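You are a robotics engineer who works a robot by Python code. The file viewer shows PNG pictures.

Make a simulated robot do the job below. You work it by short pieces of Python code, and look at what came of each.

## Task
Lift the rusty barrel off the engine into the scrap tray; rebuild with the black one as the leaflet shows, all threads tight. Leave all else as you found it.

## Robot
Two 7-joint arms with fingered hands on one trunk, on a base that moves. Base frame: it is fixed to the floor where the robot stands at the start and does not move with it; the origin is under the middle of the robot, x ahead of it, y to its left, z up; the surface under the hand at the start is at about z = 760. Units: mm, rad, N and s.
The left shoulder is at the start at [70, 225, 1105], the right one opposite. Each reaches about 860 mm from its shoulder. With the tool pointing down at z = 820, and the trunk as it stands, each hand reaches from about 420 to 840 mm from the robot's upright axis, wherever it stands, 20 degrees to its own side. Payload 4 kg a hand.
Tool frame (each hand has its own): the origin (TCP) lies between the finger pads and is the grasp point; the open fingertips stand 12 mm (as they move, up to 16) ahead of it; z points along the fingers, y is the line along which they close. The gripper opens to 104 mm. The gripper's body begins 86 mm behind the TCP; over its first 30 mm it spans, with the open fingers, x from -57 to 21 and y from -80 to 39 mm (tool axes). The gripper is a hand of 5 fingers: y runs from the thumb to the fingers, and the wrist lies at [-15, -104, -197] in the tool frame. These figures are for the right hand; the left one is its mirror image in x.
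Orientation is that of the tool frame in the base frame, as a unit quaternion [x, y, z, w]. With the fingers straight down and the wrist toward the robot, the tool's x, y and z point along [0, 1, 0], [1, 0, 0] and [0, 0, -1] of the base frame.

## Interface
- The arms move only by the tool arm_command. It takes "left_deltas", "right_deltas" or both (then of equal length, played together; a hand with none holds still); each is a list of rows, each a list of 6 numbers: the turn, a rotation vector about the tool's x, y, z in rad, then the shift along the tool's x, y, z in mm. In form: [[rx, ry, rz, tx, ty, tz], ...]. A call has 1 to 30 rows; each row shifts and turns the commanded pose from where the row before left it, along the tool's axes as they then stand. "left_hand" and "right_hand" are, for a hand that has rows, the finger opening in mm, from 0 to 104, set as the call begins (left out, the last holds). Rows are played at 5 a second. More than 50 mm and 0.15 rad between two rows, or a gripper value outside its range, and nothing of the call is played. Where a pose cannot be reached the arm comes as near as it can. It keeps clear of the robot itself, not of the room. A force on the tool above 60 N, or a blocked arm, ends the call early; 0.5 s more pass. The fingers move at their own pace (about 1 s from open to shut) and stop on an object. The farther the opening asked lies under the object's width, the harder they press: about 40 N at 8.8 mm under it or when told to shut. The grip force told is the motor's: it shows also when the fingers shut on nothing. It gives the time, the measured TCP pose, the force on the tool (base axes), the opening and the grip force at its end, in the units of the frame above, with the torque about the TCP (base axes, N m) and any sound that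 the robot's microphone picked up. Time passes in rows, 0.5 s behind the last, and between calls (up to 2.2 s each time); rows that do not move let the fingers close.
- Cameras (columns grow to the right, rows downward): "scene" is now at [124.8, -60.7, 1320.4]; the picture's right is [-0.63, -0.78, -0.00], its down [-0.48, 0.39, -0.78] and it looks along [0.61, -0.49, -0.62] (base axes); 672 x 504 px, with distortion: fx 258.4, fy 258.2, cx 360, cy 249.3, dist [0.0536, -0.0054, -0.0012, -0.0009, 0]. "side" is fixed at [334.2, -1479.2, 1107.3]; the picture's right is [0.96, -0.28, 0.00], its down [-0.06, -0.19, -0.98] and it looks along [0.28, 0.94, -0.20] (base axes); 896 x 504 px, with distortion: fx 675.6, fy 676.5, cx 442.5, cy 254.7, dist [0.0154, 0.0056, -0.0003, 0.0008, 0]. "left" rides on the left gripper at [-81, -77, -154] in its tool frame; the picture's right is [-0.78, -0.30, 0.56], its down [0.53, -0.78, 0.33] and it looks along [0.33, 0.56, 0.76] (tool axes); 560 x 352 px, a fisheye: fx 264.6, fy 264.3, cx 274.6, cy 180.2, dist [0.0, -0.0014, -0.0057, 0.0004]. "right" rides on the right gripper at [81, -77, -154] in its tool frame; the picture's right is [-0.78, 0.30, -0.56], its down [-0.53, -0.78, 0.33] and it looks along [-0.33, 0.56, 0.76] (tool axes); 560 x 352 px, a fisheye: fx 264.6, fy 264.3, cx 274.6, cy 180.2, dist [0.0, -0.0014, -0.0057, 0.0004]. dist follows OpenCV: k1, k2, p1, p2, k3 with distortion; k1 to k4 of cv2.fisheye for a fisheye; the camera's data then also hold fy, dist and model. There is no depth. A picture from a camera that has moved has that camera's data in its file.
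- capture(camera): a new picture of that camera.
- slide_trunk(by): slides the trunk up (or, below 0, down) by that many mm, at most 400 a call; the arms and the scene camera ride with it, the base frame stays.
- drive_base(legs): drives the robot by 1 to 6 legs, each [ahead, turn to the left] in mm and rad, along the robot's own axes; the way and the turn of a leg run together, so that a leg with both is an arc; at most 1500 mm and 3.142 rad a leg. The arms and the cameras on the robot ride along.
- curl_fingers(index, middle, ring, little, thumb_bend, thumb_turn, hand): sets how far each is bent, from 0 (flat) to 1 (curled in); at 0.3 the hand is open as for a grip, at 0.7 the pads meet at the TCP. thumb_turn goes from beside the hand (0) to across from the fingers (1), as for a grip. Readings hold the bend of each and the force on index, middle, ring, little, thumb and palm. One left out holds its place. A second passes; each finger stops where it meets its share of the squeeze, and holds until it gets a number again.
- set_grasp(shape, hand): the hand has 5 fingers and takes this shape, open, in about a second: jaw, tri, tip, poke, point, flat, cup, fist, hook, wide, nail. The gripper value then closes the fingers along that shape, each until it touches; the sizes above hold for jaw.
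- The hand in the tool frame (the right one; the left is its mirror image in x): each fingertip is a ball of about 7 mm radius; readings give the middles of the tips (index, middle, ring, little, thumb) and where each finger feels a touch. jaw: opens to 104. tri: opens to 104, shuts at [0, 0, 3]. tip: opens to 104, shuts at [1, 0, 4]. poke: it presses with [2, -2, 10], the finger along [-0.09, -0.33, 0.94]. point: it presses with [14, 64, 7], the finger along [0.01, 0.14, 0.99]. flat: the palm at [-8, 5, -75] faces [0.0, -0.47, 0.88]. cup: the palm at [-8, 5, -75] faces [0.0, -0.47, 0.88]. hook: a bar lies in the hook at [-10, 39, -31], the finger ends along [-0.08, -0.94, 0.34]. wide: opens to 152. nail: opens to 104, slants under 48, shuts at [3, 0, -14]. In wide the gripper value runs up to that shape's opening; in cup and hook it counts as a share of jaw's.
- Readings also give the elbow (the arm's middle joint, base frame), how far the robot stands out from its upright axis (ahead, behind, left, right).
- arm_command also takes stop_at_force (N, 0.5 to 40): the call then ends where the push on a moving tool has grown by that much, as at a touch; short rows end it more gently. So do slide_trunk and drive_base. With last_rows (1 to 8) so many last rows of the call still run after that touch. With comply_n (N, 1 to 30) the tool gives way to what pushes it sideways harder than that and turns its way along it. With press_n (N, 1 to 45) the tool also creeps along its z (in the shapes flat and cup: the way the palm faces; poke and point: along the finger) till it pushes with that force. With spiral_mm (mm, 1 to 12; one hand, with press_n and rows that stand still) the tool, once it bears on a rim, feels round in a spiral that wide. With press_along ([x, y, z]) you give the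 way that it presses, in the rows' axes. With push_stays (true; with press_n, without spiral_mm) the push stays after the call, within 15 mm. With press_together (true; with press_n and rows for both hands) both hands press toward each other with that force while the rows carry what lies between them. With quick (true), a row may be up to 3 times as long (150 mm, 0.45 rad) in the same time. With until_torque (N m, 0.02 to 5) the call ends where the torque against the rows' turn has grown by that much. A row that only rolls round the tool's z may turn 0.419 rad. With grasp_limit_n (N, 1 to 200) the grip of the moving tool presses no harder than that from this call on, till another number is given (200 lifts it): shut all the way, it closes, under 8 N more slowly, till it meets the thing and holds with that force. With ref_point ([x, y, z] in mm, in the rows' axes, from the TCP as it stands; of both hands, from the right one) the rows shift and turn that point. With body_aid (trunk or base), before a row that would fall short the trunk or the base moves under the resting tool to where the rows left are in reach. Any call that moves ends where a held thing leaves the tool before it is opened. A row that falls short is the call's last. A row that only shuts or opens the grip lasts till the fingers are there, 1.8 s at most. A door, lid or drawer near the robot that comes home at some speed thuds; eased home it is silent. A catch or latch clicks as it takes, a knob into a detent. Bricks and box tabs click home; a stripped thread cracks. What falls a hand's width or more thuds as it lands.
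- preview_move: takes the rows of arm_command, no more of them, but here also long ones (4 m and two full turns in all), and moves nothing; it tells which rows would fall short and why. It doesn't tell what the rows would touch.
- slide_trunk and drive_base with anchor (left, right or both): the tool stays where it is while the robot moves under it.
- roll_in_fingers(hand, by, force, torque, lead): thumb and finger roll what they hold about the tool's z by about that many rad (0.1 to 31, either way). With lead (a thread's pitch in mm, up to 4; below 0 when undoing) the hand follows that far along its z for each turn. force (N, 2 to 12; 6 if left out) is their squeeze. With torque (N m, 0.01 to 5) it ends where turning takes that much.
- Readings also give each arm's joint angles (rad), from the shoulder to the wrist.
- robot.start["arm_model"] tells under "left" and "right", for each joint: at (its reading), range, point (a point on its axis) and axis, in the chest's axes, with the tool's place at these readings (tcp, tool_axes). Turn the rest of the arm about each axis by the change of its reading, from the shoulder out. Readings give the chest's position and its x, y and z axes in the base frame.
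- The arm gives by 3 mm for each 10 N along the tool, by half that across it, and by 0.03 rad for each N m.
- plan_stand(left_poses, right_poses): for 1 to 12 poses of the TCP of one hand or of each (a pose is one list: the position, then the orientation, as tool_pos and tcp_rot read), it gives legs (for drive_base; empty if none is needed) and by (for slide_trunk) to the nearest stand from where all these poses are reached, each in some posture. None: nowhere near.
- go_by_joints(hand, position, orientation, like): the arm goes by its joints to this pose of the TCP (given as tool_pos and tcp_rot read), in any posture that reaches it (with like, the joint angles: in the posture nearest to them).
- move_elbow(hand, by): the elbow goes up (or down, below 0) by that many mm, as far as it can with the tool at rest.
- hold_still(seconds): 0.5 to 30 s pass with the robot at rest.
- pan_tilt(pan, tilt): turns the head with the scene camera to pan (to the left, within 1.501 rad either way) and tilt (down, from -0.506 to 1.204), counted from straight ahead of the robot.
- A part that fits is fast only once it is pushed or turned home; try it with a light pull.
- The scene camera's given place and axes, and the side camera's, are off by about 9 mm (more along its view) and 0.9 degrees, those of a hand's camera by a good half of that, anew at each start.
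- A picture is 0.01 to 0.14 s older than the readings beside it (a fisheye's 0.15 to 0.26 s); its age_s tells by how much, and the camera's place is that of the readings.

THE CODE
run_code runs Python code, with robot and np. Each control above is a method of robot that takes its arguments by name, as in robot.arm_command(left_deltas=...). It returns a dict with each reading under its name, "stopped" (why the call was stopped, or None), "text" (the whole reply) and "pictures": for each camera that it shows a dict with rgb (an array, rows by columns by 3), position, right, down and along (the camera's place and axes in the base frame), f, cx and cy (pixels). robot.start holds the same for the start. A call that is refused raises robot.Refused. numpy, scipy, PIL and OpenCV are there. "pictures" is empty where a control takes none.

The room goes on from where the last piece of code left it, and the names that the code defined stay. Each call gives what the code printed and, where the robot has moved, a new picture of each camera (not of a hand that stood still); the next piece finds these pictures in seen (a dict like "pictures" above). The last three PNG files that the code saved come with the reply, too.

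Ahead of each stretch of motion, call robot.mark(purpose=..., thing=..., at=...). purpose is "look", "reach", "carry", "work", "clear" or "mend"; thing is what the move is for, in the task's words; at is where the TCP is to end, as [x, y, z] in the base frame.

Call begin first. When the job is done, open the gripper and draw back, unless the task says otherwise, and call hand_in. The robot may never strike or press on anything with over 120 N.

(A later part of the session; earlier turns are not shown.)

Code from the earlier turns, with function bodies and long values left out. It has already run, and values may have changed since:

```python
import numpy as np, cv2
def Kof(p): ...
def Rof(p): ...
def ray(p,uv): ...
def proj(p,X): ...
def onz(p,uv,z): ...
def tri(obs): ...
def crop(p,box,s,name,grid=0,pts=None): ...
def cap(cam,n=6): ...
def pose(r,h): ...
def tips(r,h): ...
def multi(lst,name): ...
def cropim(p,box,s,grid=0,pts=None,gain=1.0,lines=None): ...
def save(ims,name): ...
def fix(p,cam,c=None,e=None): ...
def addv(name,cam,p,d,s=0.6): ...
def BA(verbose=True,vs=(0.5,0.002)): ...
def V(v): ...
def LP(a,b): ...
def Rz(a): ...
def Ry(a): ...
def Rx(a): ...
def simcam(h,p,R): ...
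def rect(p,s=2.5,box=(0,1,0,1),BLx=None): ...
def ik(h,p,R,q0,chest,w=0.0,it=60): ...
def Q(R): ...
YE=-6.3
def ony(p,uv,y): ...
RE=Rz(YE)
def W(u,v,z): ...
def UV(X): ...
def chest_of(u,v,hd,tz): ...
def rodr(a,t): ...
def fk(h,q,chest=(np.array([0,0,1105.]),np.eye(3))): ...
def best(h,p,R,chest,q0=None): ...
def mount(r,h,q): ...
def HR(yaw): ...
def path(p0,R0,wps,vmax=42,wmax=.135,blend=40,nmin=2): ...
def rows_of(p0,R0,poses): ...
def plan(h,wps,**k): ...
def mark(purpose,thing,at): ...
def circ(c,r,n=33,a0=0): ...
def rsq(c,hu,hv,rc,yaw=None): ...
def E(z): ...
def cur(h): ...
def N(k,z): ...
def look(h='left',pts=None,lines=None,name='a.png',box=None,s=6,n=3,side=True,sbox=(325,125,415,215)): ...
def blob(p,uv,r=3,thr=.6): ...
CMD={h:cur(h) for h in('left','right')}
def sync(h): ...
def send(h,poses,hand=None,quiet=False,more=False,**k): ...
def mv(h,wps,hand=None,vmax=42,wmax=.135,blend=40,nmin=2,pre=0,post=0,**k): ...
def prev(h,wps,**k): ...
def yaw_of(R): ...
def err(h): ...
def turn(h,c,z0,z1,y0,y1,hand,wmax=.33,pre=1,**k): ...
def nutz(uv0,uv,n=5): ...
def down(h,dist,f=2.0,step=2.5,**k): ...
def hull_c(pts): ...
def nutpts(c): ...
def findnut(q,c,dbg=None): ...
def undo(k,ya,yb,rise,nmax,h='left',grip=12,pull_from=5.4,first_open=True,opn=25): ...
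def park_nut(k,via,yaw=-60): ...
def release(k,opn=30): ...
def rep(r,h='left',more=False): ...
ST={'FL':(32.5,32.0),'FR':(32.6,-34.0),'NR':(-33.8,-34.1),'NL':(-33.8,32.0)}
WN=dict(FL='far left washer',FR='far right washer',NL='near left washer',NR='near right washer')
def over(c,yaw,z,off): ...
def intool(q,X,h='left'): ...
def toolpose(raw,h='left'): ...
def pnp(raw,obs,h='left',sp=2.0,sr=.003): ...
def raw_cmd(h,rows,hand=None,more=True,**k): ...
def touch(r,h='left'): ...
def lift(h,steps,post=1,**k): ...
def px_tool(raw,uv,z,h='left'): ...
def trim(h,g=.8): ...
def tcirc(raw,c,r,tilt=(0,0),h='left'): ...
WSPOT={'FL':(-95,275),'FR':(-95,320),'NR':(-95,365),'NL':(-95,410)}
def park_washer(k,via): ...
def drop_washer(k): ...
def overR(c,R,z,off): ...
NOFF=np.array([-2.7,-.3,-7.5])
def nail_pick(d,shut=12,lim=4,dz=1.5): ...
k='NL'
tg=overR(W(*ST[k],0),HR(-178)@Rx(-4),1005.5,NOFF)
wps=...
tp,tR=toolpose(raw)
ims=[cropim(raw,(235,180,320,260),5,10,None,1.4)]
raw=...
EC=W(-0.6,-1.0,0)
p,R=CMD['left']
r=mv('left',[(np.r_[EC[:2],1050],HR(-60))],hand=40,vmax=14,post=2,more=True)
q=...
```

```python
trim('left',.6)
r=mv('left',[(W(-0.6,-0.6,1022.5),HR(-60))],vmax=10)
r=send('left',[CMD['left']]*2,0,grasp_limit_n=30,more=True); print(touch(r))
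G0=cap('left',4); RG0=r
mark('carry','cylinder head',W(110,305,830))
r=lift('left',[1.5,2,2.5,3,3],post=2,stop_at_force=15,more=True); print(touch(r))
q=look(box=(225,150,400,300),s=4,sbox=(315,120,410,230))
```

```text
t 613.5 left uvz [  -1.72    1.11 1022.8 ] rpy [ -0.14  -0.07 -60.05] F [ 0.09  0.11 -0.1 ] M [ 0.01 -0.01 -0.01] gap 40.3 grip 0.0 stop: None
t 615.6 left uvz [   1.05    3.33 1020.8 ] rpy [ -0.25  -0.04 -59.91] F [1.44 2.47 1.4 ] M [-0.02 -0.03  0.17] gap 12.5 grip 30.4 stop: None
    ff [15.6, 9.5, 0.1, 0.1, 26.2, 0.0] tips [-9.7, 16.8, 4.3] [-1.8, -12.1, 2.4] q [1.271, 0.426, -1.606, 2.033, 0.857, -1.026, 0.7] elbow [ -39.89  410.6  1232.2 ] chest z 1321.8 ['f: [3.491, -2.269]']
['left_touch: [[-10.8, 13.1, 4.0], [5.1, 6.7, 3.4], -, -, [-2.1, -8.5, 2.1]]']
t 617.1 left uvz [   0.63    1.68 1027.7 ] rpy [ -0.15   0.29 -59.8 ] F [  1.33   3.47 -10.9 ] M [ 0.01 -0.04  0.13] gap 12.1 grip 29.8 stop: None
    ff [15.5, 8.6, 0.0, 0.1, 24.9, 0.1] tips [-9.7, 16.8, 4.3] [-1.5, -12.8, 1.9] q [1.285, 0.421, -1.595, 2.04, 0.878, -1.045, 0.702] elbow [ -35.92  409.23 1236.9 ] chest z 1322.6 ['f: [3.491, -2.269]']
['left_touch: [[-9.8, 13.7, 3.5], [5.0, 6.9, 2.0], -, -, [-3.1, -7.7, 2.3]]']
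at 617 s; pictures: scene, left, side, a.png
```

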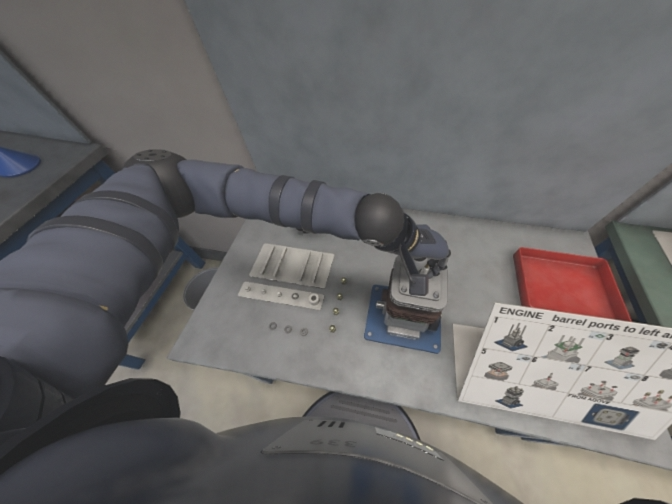

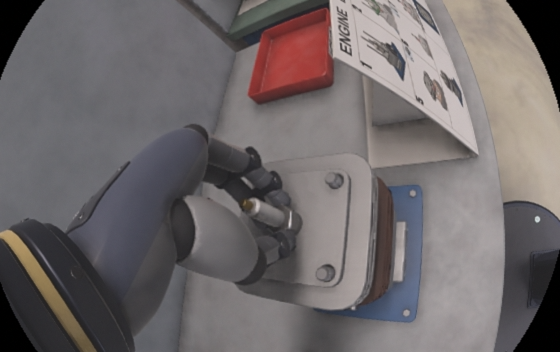

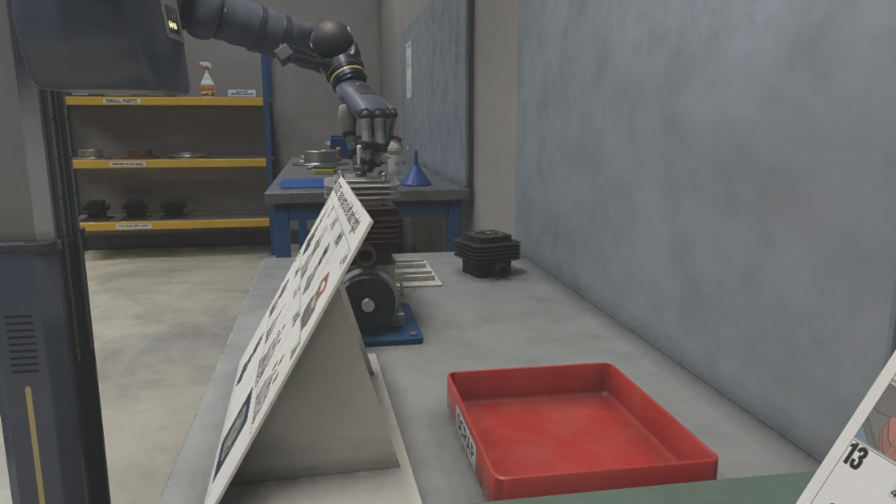

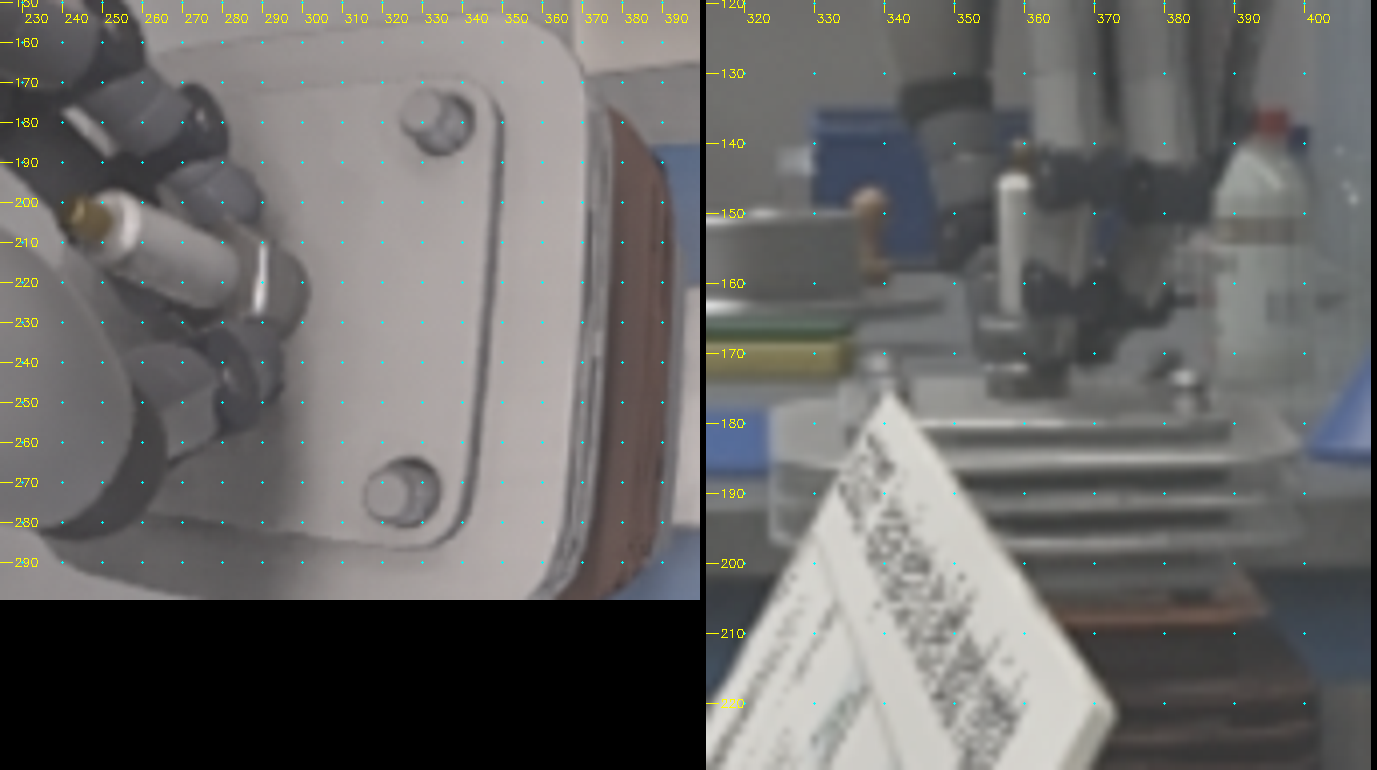

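```python
p,R=CMD['left']; p1=p+RE@[.8,2.4,0]; R1_=Rz(1)@R
r=send('left',[(p1,R1_)]+[(p1+[0,0,z],R1_) for z in(3,7,11,15,15,15)],stop_at_force=10,more=True); print(touch(r))
q=look(box=(225,150,400,300),s=4,sbox=(315,110,410,220))
```

```text
t 619.4 left uvz [   0.51    1.86 1050.2 ] rpy [ -0.07   0.15 -58.99] F [-0.57  0.64 -9.  ] M [ 0.03 -0.03  0.04] gap 11.9 grip 29.9 stop: None
    ff [15.4, 13.3, 0.0, 0.0, 23.5, 0.1] tips [-8.1, 16.4, 4.3] [-0.5, -12.5, 2.6] q [1.316, 0.422, -1.564, 2.063, 0.916, -1.082, 0.717] elbow [ -36.64  412.16 1246.3 ] chest z 1322.6 ['f: [3.491, -2.269]']
['left_touch: [[-8.2, 13.5, 3.3], [4.9, 6.0, 3.7], -, -, [-0.4, -6.9, 1.9]]']
at 619 s; pictures: scene, left, side, a.png
```

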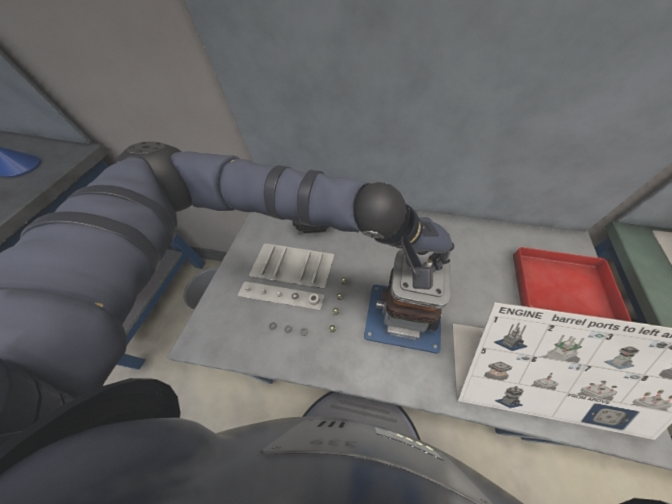

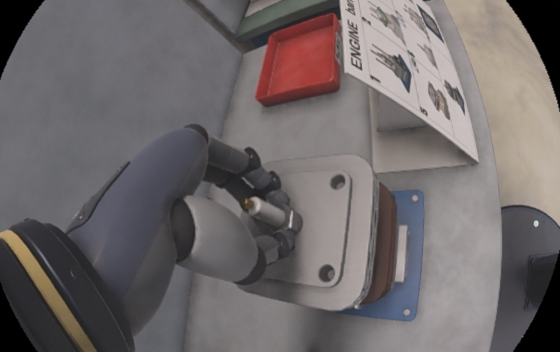

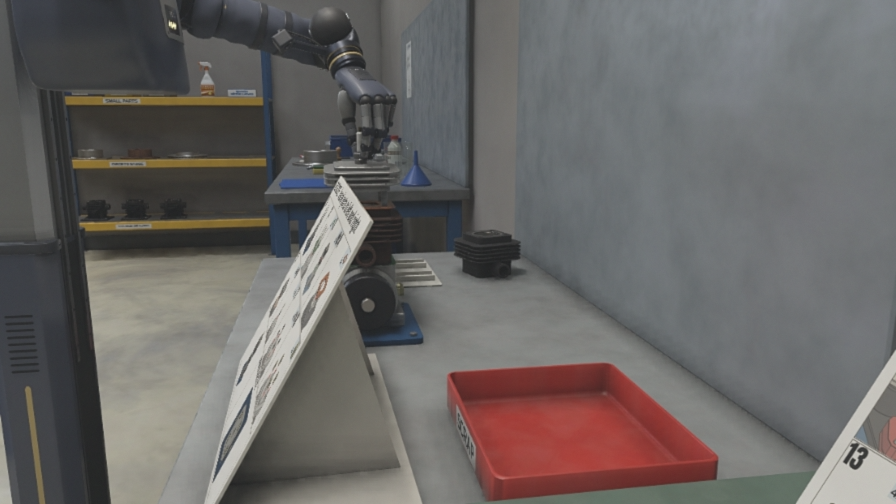

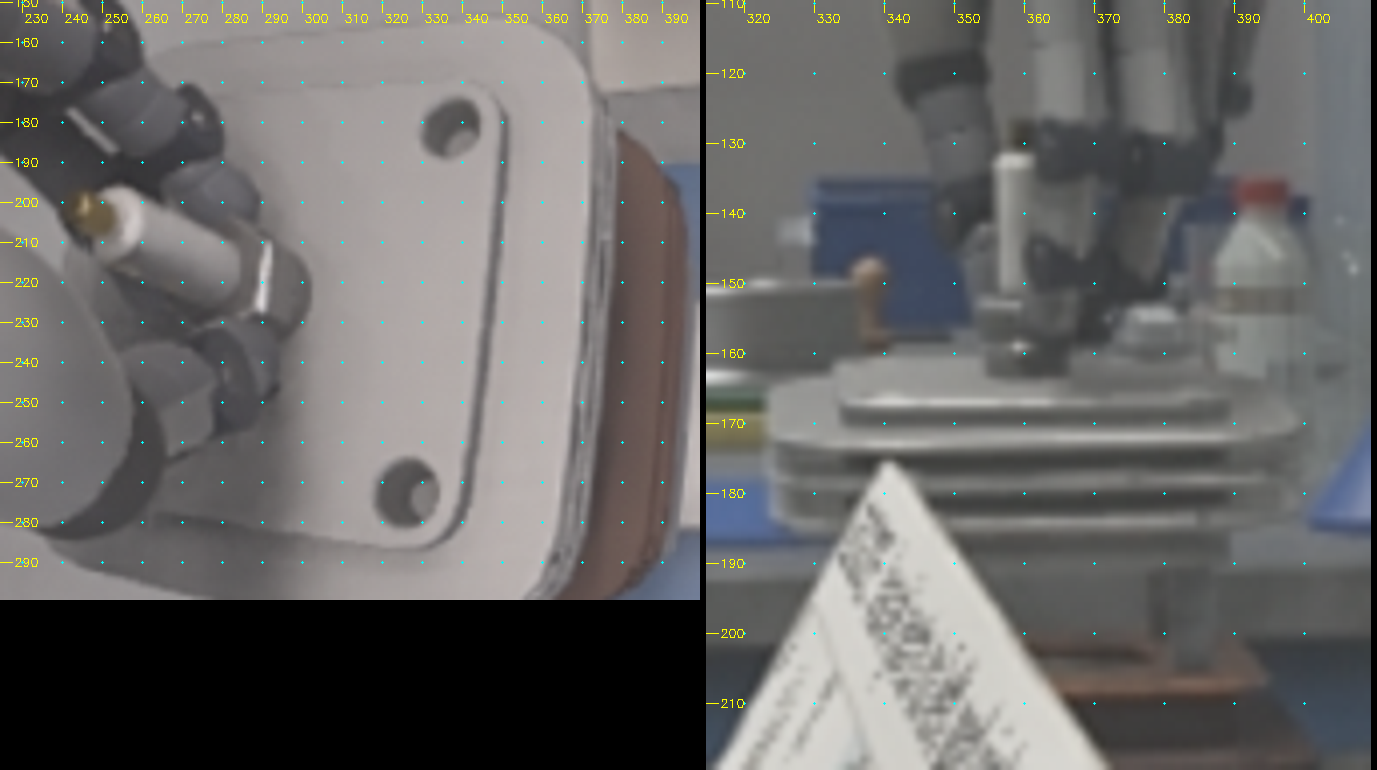

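```python
r=lift('left',[4,6,8,10,10,8],post=2,stop_at_force=10,more=True); print(touch(r))
H1=cap('left',5); RH1=r; D9=cap('side',8); S9=cap('scene',5)
save([cropim(D9,(315,90,410,225),7,10,None,1.3)],'a.png')
# rails from the settled picture over the stand
sc9=fix(S9,'scene'); save(cropim(sc9,(240,235,345,305),10,10,None,1.2),'b.png')
```

```text
t 622.2 left uvz [   0.98    1.21 1092.6 ] rpy [ -0.11   0.04 -59.1 ] F [ 1.01  0.92 -8.5 ] M [ 0.04 -0.05  0.06] gap 13.3 grip 29.9 stop: None
    ff [22.4, 4.4, 0.0, 0.1, 23.2, 0.0] tips [-1.4, 17.2, 3.1] [-6.1, -11.6, 1.7] q [1.391, 0.419, -1.496, 2.087, 1.026, -1.14, 0.71] elbow [ -28.33  406.14 1267.4 ] chest z 1322.5 ['f: [3.491, -2.269]']
['left_touch: [[-1.5, 13.6, 2.9], [5.2, 5.0, 5.2], -, -, [-4.8, -7.9, 1.9]]']
at 624 s; pictures: scene, left, side, a.png, b.png
```

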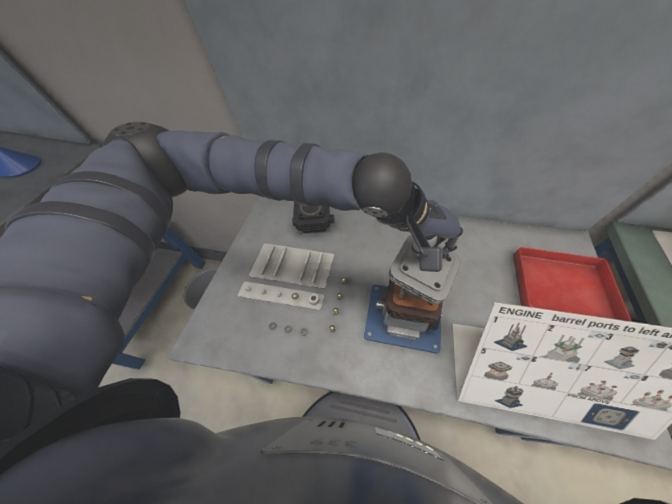

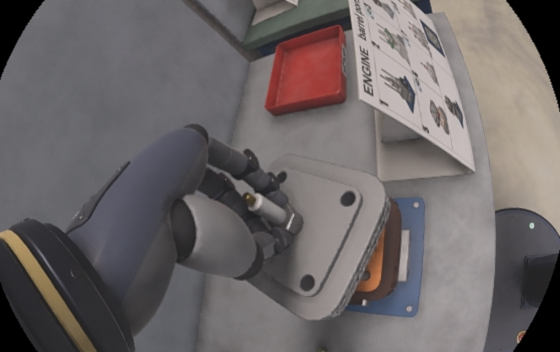

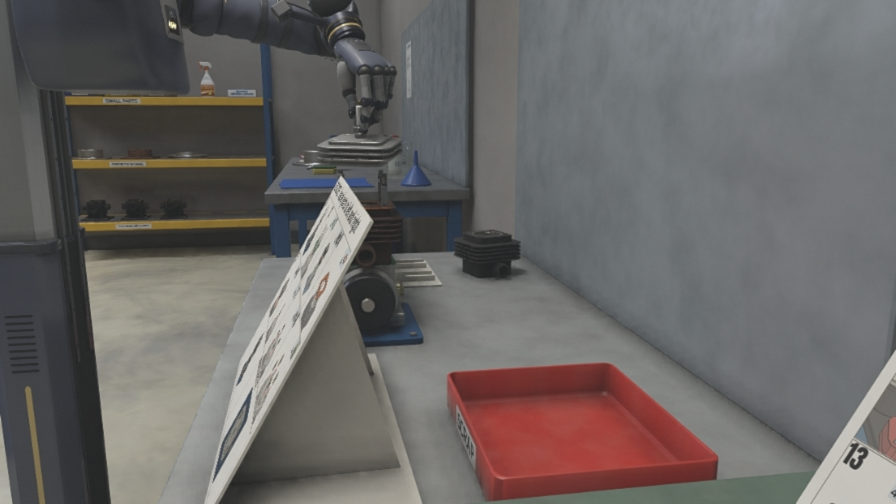

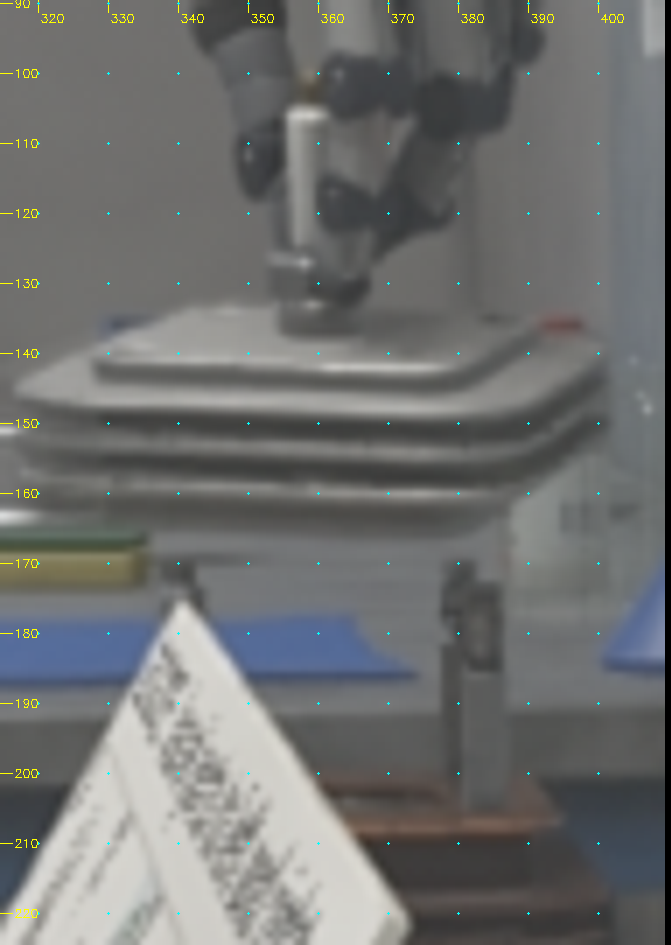

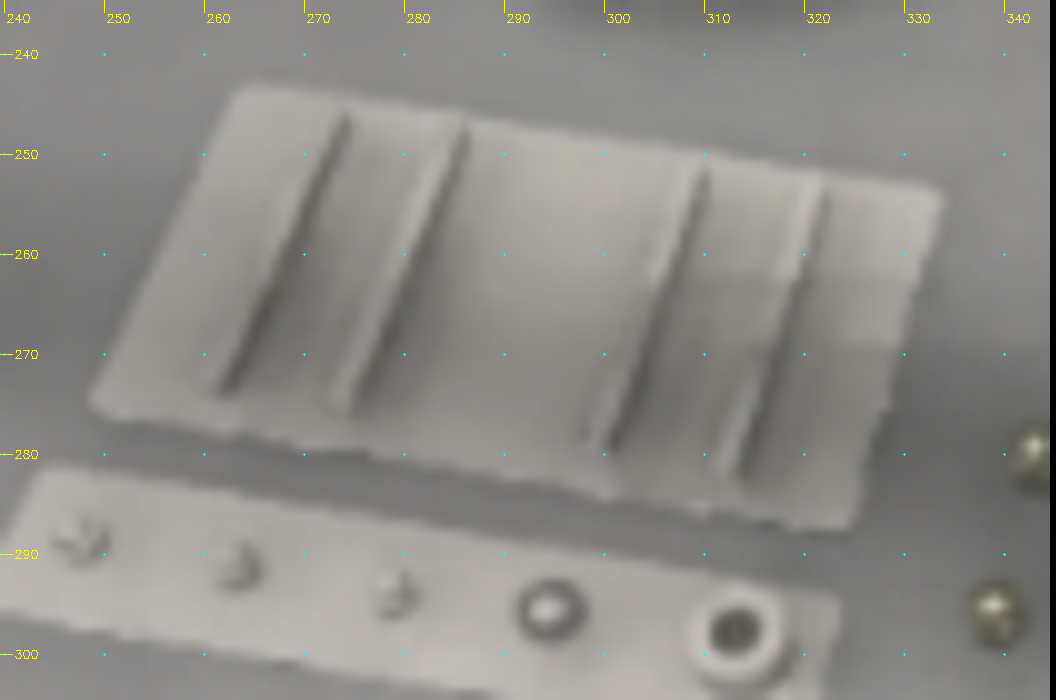

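```python
H2=cap('left',4)
r=rep(robot.hold_still(seconds=0.5),more=True); print(touch(r))
H3=cap('left',4)
def dark(p,uv,r=10):
    q=dict(p); q['rgb']=255-p['rgb']; return blob(q,uv,r,.5)
for p in(H1,H2,H3): print(dark(p,(348,199)),dark(p,(307,282)))
save([cropim(p,(230,160,370,300),5,10,None,1.4) for p in(H1,H3)],'a.png')
```

```text
t 624.1 left uvz [   0.78    1.19 1093.1 ] rpy [ -0.18   0.18 -59.1 ] F [-0.34  0.36 -9.4 ] M [ 0.04 -0.04  0.  ] gap 6.3 grip 29.5 stop: None
    ff [23.7, 0.0, 0.0, 0.1, 24.2, 0.0] tips [-6.4, 19.2, 4.9] [-0.3, -8.5, 2.3] q [1.391, 0.419, -1.496, 2.087, 1.028, -1.141, 0.71] elbow [ -29.31  406.84 1269.7 ] chest z 1322.5 []
['left_touch: [[-6.4, 15.1, 4.9], -, -, -, [-0.4, -5.4, 2.6]]']
[347.95 196.35] [300.69 281.07]
[347.99 198.44] [307.13 282.41]
[347.09 193.76] [312.63 280.11]
at 624 s; pictures: scene, side, a.png
```

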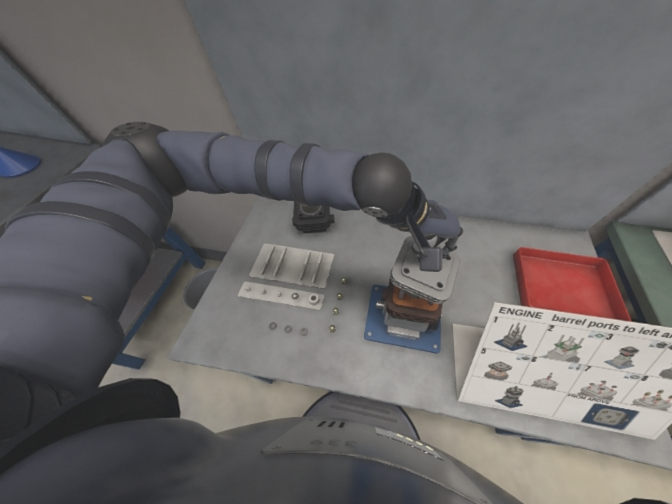

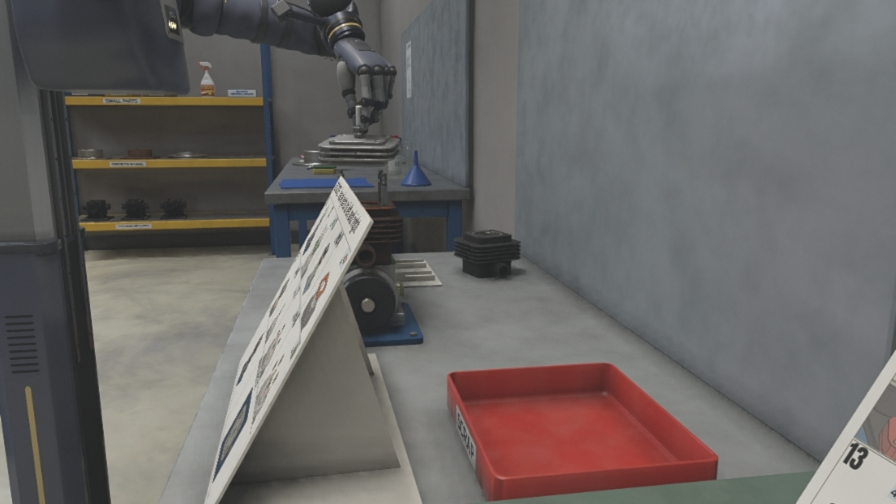

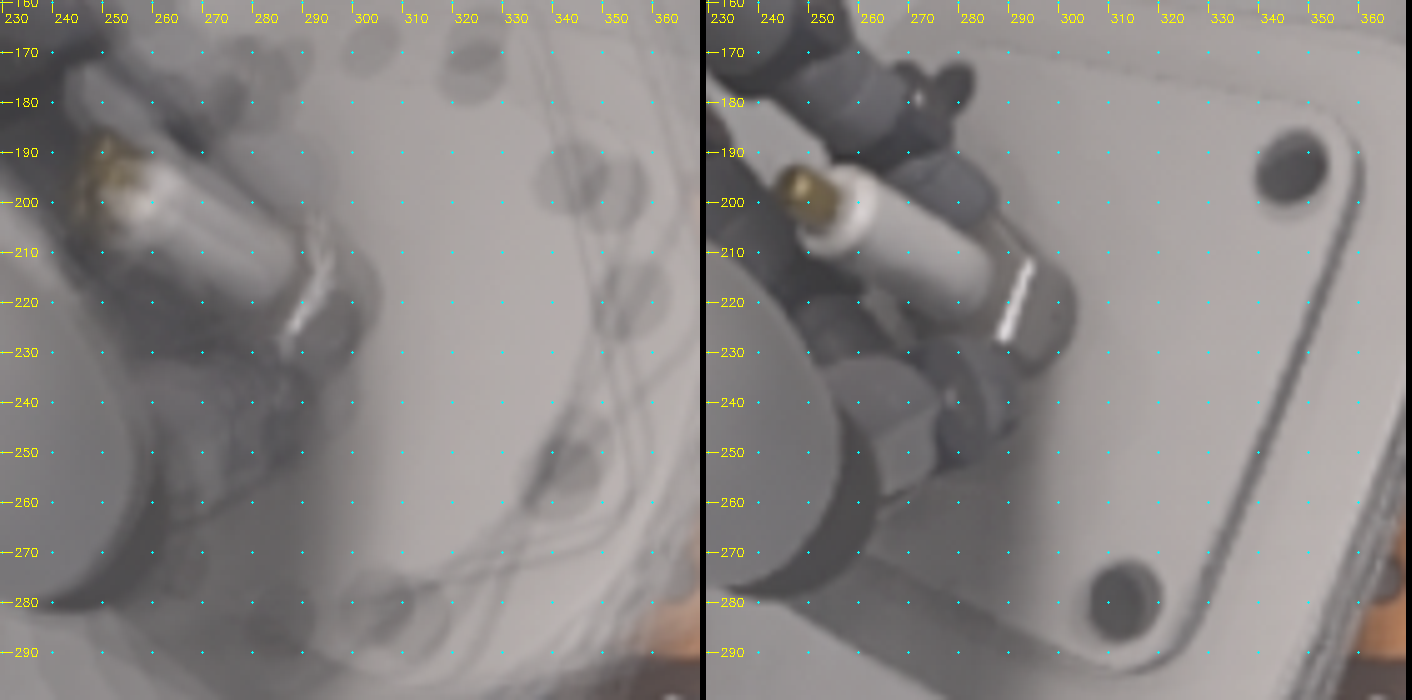

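```python
HSPOT=(200,165); mark('carry','cylinder head',W(*HSPOT,815))
p,R=CMD['left']
wps=[(W(20,25,1108),R),(W(150,135,1095),R),(W(*HSPOT,960),R),(W(*HSPOT,830),R)]
r=mv('left',wps,vmax=24,blend=50,more=True); print(touch(r))
if not r['stopped']:
    r=down('left',26,8.0,2.5); print(touch(r))
q=look(box=(225,130,400,320),s=4,sbox=(390,215,500,320))
```

```text
t 629.4 left uvz [202.3  161.57 833.7 ] rpy [  0.04  -0.25 -58.99] F [ 1.29  0.14 -1.5 ] M [0.03 0.   0.02] gap 1.0 grip 30.1 stop: stopped in row 22 (left hand): the held thing left the tool; the commanded pose is now the measured one
    ff [0.0, 0.0, 0.1, 0.0, 0.0, 0.1] tips [-9.6, 11.0, 2.7] [-3.0, 1.7, 0.5] q [0.972, 0.436, -1.436, 1.018, 1.576, -0.613, -0.665] elbow [ -79.24  414.4  1152.4 ] chest z 1324.6 ['z of: [0.524, 0.0]']
[]
at 629 s; pictures: scene, left, side, a.png
```

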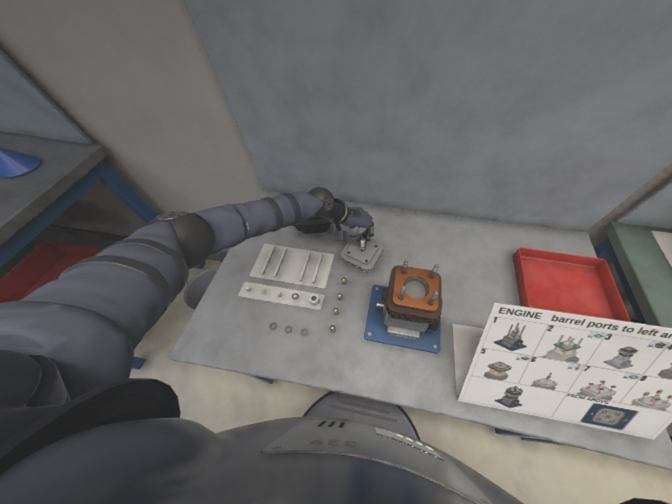

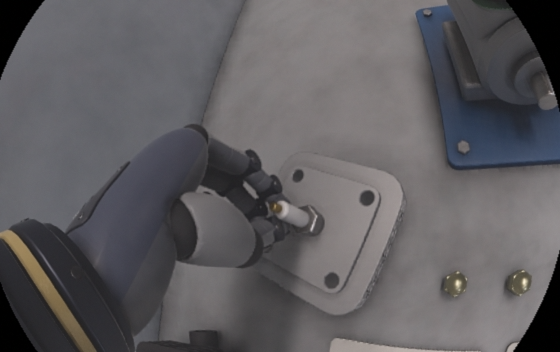

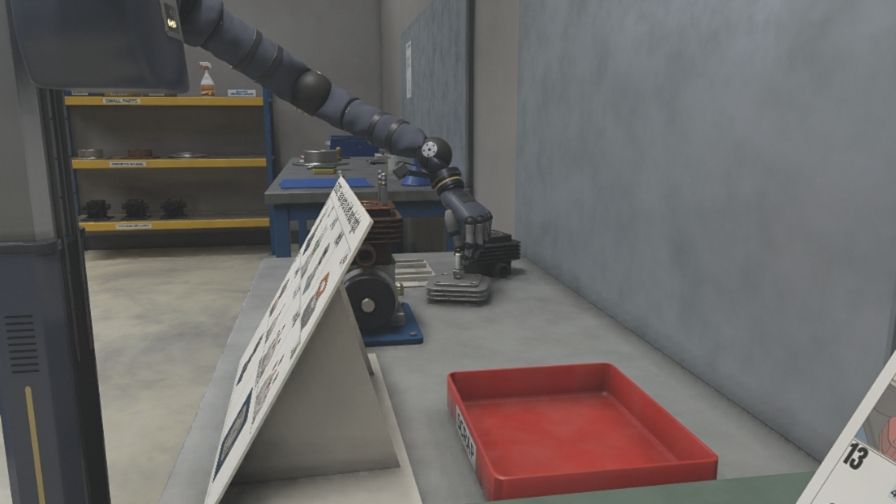

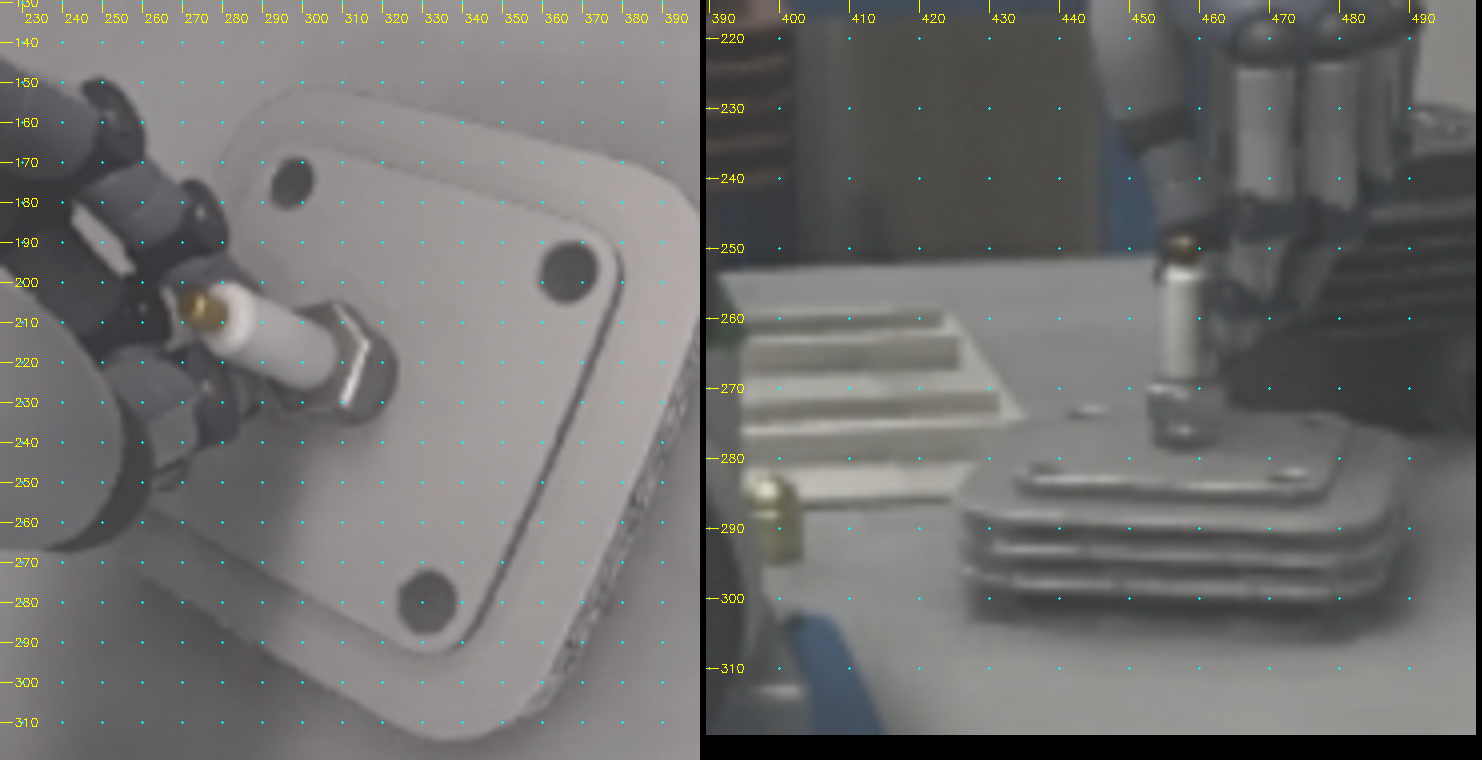

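```python
print([l for l in r['text'].split('\n') if 'sound' in l or 'thud' in l])
A10=cap('left',5); q=fix(A10,'left'); D10=cap('side',8); S10=cap('scene',8)
hz=760.5+39
hs=[onz(q,dark(A10,uv),hz) for uv in((297,175),(366,197),(331,280))]
print([UV(x) for x in hs],np.linalg.norm(hs[0]-hs[1]),np.linalg.norm(hs[1]-hs[2]))
HC=(hs[0]+hs[2])/2; d=UV(hs[0])-UV(hs[1]); d2=UV(hs[2])-UV(hs[1]); HY=np.degrees((np.arctan2(d[1],d[0])+np.arctan2(d2[1],d2[0])-np.pi/2)/2); print(UV(HC),HY)
d10,s10=fix(D10,'side'),fix(S10,'scene')
def Ez(z): return np.r_[EC[:2],z]
L=[rsq(Ez(967),48,48,12),rsq(Ez(949),60,60,18),rsq(Ez(910),60,60,18),rsq(Ez(878),48,48,12)]
save([cropim(d10,(335,160,410,280),8,10,None,1.4),cropim(d10,(335,160,410,280),8,0,None,1.4,[proj(d10,l) for l in L])],'a.png')
save([cropim(s10,(378,255,450,328),9,10,None,1.2),cropim(s10,(378,255,450,328),9,0,None,1.2,[proj(s10,l) for l in L[:2]])],'b.png')
```

```text
[]
[array([209.34, 111.17, 799.5 ]), array([147.24, 133.06, 799.5 ]), array([169.  , 195.03, 799.5 ])] 65.84476743401926 65.67592808324277
[189.17 153.1  799.5 ] -19.38710245341847
at 629 s; pictures: a.png, b.png
```

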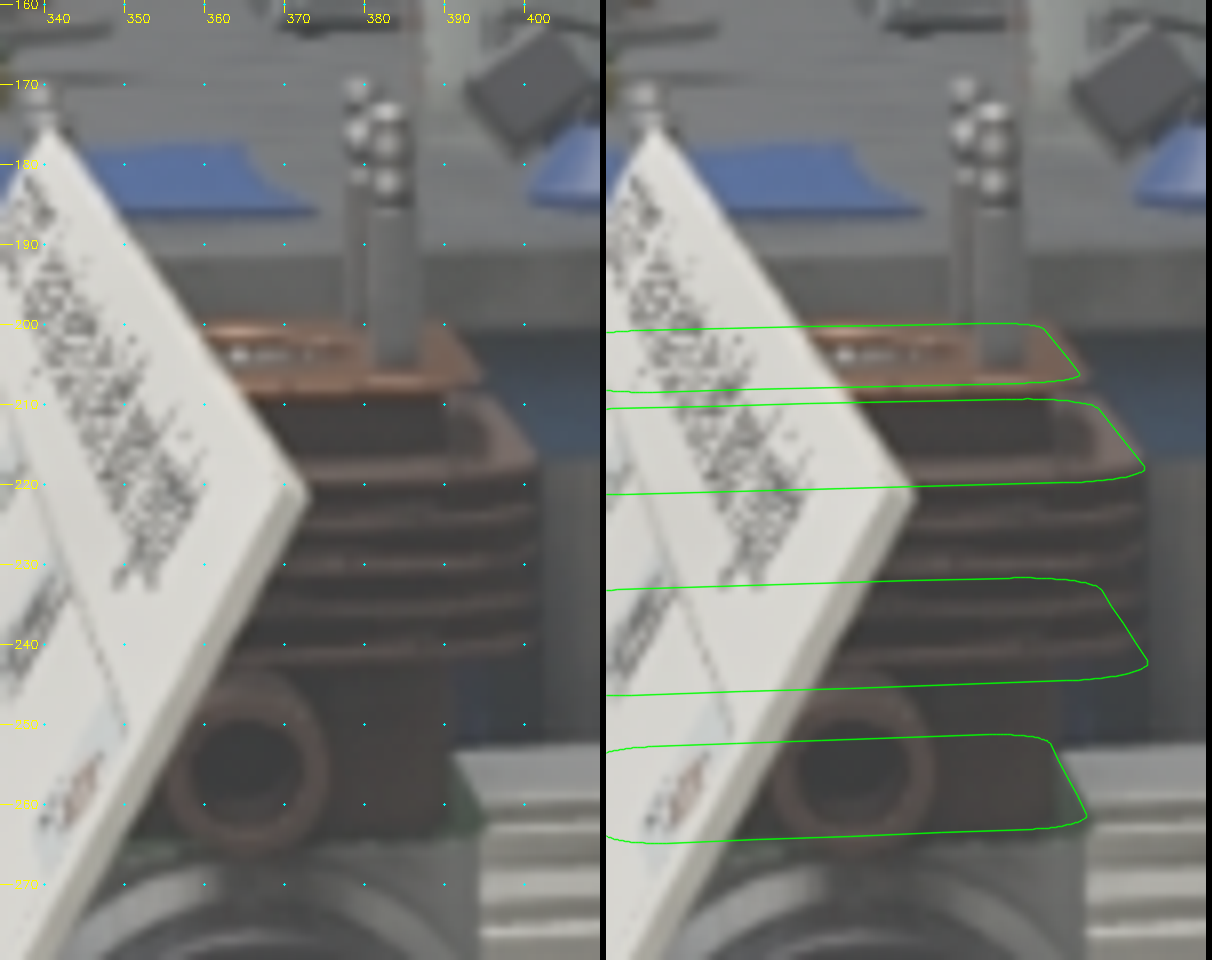

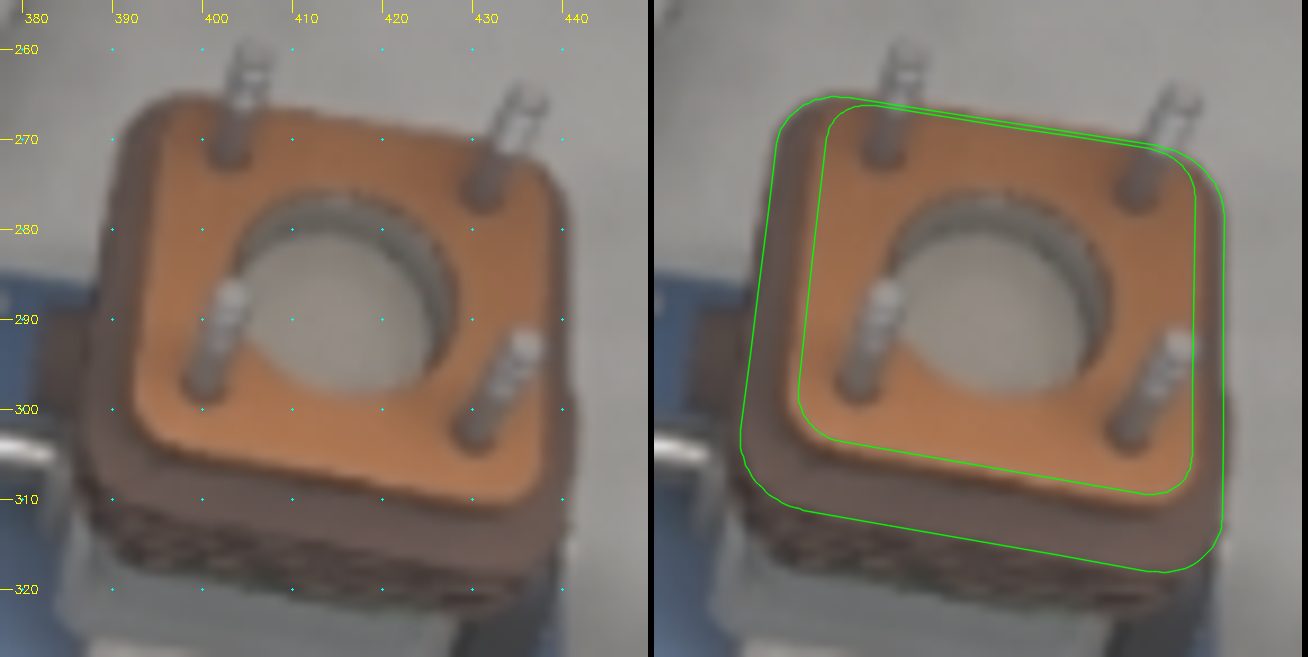

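```python
for a,b in(((248.3,325.5),(101,50.3)),((229.8,333.5),(90.7,41.5)),((189.2,352.5),(72.5,26)),((166.5,363.5),(64.3,19))): print(UV(tri([(V('sc0'),a),(V('rt0'),b)])[0]),UV(onz(V('sc0'),a,775.5)))
print([UV(onz(V('sc0'),a,775.5)) for a in((238.3,297.7),(221.3,304.3),(184,319.3),(163.7,327))])
sync('left'); p,R=CMD['left']
mark('clear','cylinder head',p+[0,0,60])
r=send('left',[(p+[0,0,8],R),(p+[0,0,30],R),(p+[0,0,65],R)],quiet=True)
mark('reach','copper head gasket',Ez(966)); p,R=CMD['left']
r=mv('left',[(W(150,130,1060),HR(-70)),(W(-4,-1,1075),HR(-90))],hand=90,blend=60)
r=rep(robot.set_grasp(shape='wide',hand='left')); print(r['left_fingertips'])
r=mv('left',[(W(-4,-1,1010),HR(-90))],hand=118,vmax=18,post=2,more=True); print(err('left'),r['left_fingertips'])
q=look(box=(200,100,420,345),s=4,sbox=(320,130,410,230),lines=[rsq(Ez(967),50,50,12)]+[circ(W(*ST[k],1019.5),3.8) for k in ST])
```

```text
[ 56.   289.09 774.64] [ 55.45 289.1  775.5 ]
[ 56.42 330.77 774.99] [ 56.81 330.88 775.5 ]
[ 57.22 414.5  773.16] [ 55.68 414.04 775.5 ]
[ 56.86 456.55 772.59] [ 54.17 455.55 775.5 ]
[array([162.28, 287.83, 775.5 ]), array([163.04, 329.99, 775.5 ]), array([162.75, 414.31, 775.5 ]), array([164.11, 455.68, 775.5 ])]
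t 633.9 left uvz [  -5.31   -0.09 1075.2 ] rpy [  0.01   0.11 -90.12] F [ 0.53 -0.24  0.  ] M [-0.04 -0.01 -0.02] gap 87.8 grip 0.1 stop: None
t 634.8 left uvz [  -5.38   -0.4  1075.1 ] rpy [  0.01   0.11 -90.12] F [ 0.34  0.54 -0.1 ] M [-0.    0.02 -0.01] gap 127.6 grip 0.1 stop: None
[[-6.0, 82.4, -14.5], [10.7, 82.6, -12.7], [26.7, 76.3, -11.7], [47.2, 68.3, -26.6], [-2.1, -83.0, -13.8]]
t 636.8 left uvz [  -2.73    0.2  1009.8 ] rpy [  0.01   0.11 -90.12] F [-0.01 -0.81  0.2 ] M [ 0.   -0.01  0.  ] gap 118.6 grip 0.1 stop: None
    ff [0.1, 0.0, 0.0, 0.1, 0.0, 0.0] tips [-6.8, 66.1, -0.2] [-0.3, -65.7, -2.7] q [1.232, 0.424, -1.557, 1.861, 1.328, -0.901, -0.154] elbow [ -44.42  411.51 1223.6 ] chest z 1327.5 ['f: [2.967, -2.793]']
[ 1.73  0.86 -0.49] [[-6.8, 66.1, -0.2], [11.7, 66.1, 0.0], [27.1, 66.8, -2.8], [43.7, 63.3, -24.0], [-0.3, -65.7, -2.7]]
at 637 s; pictures: scene, left, side, a.png
```

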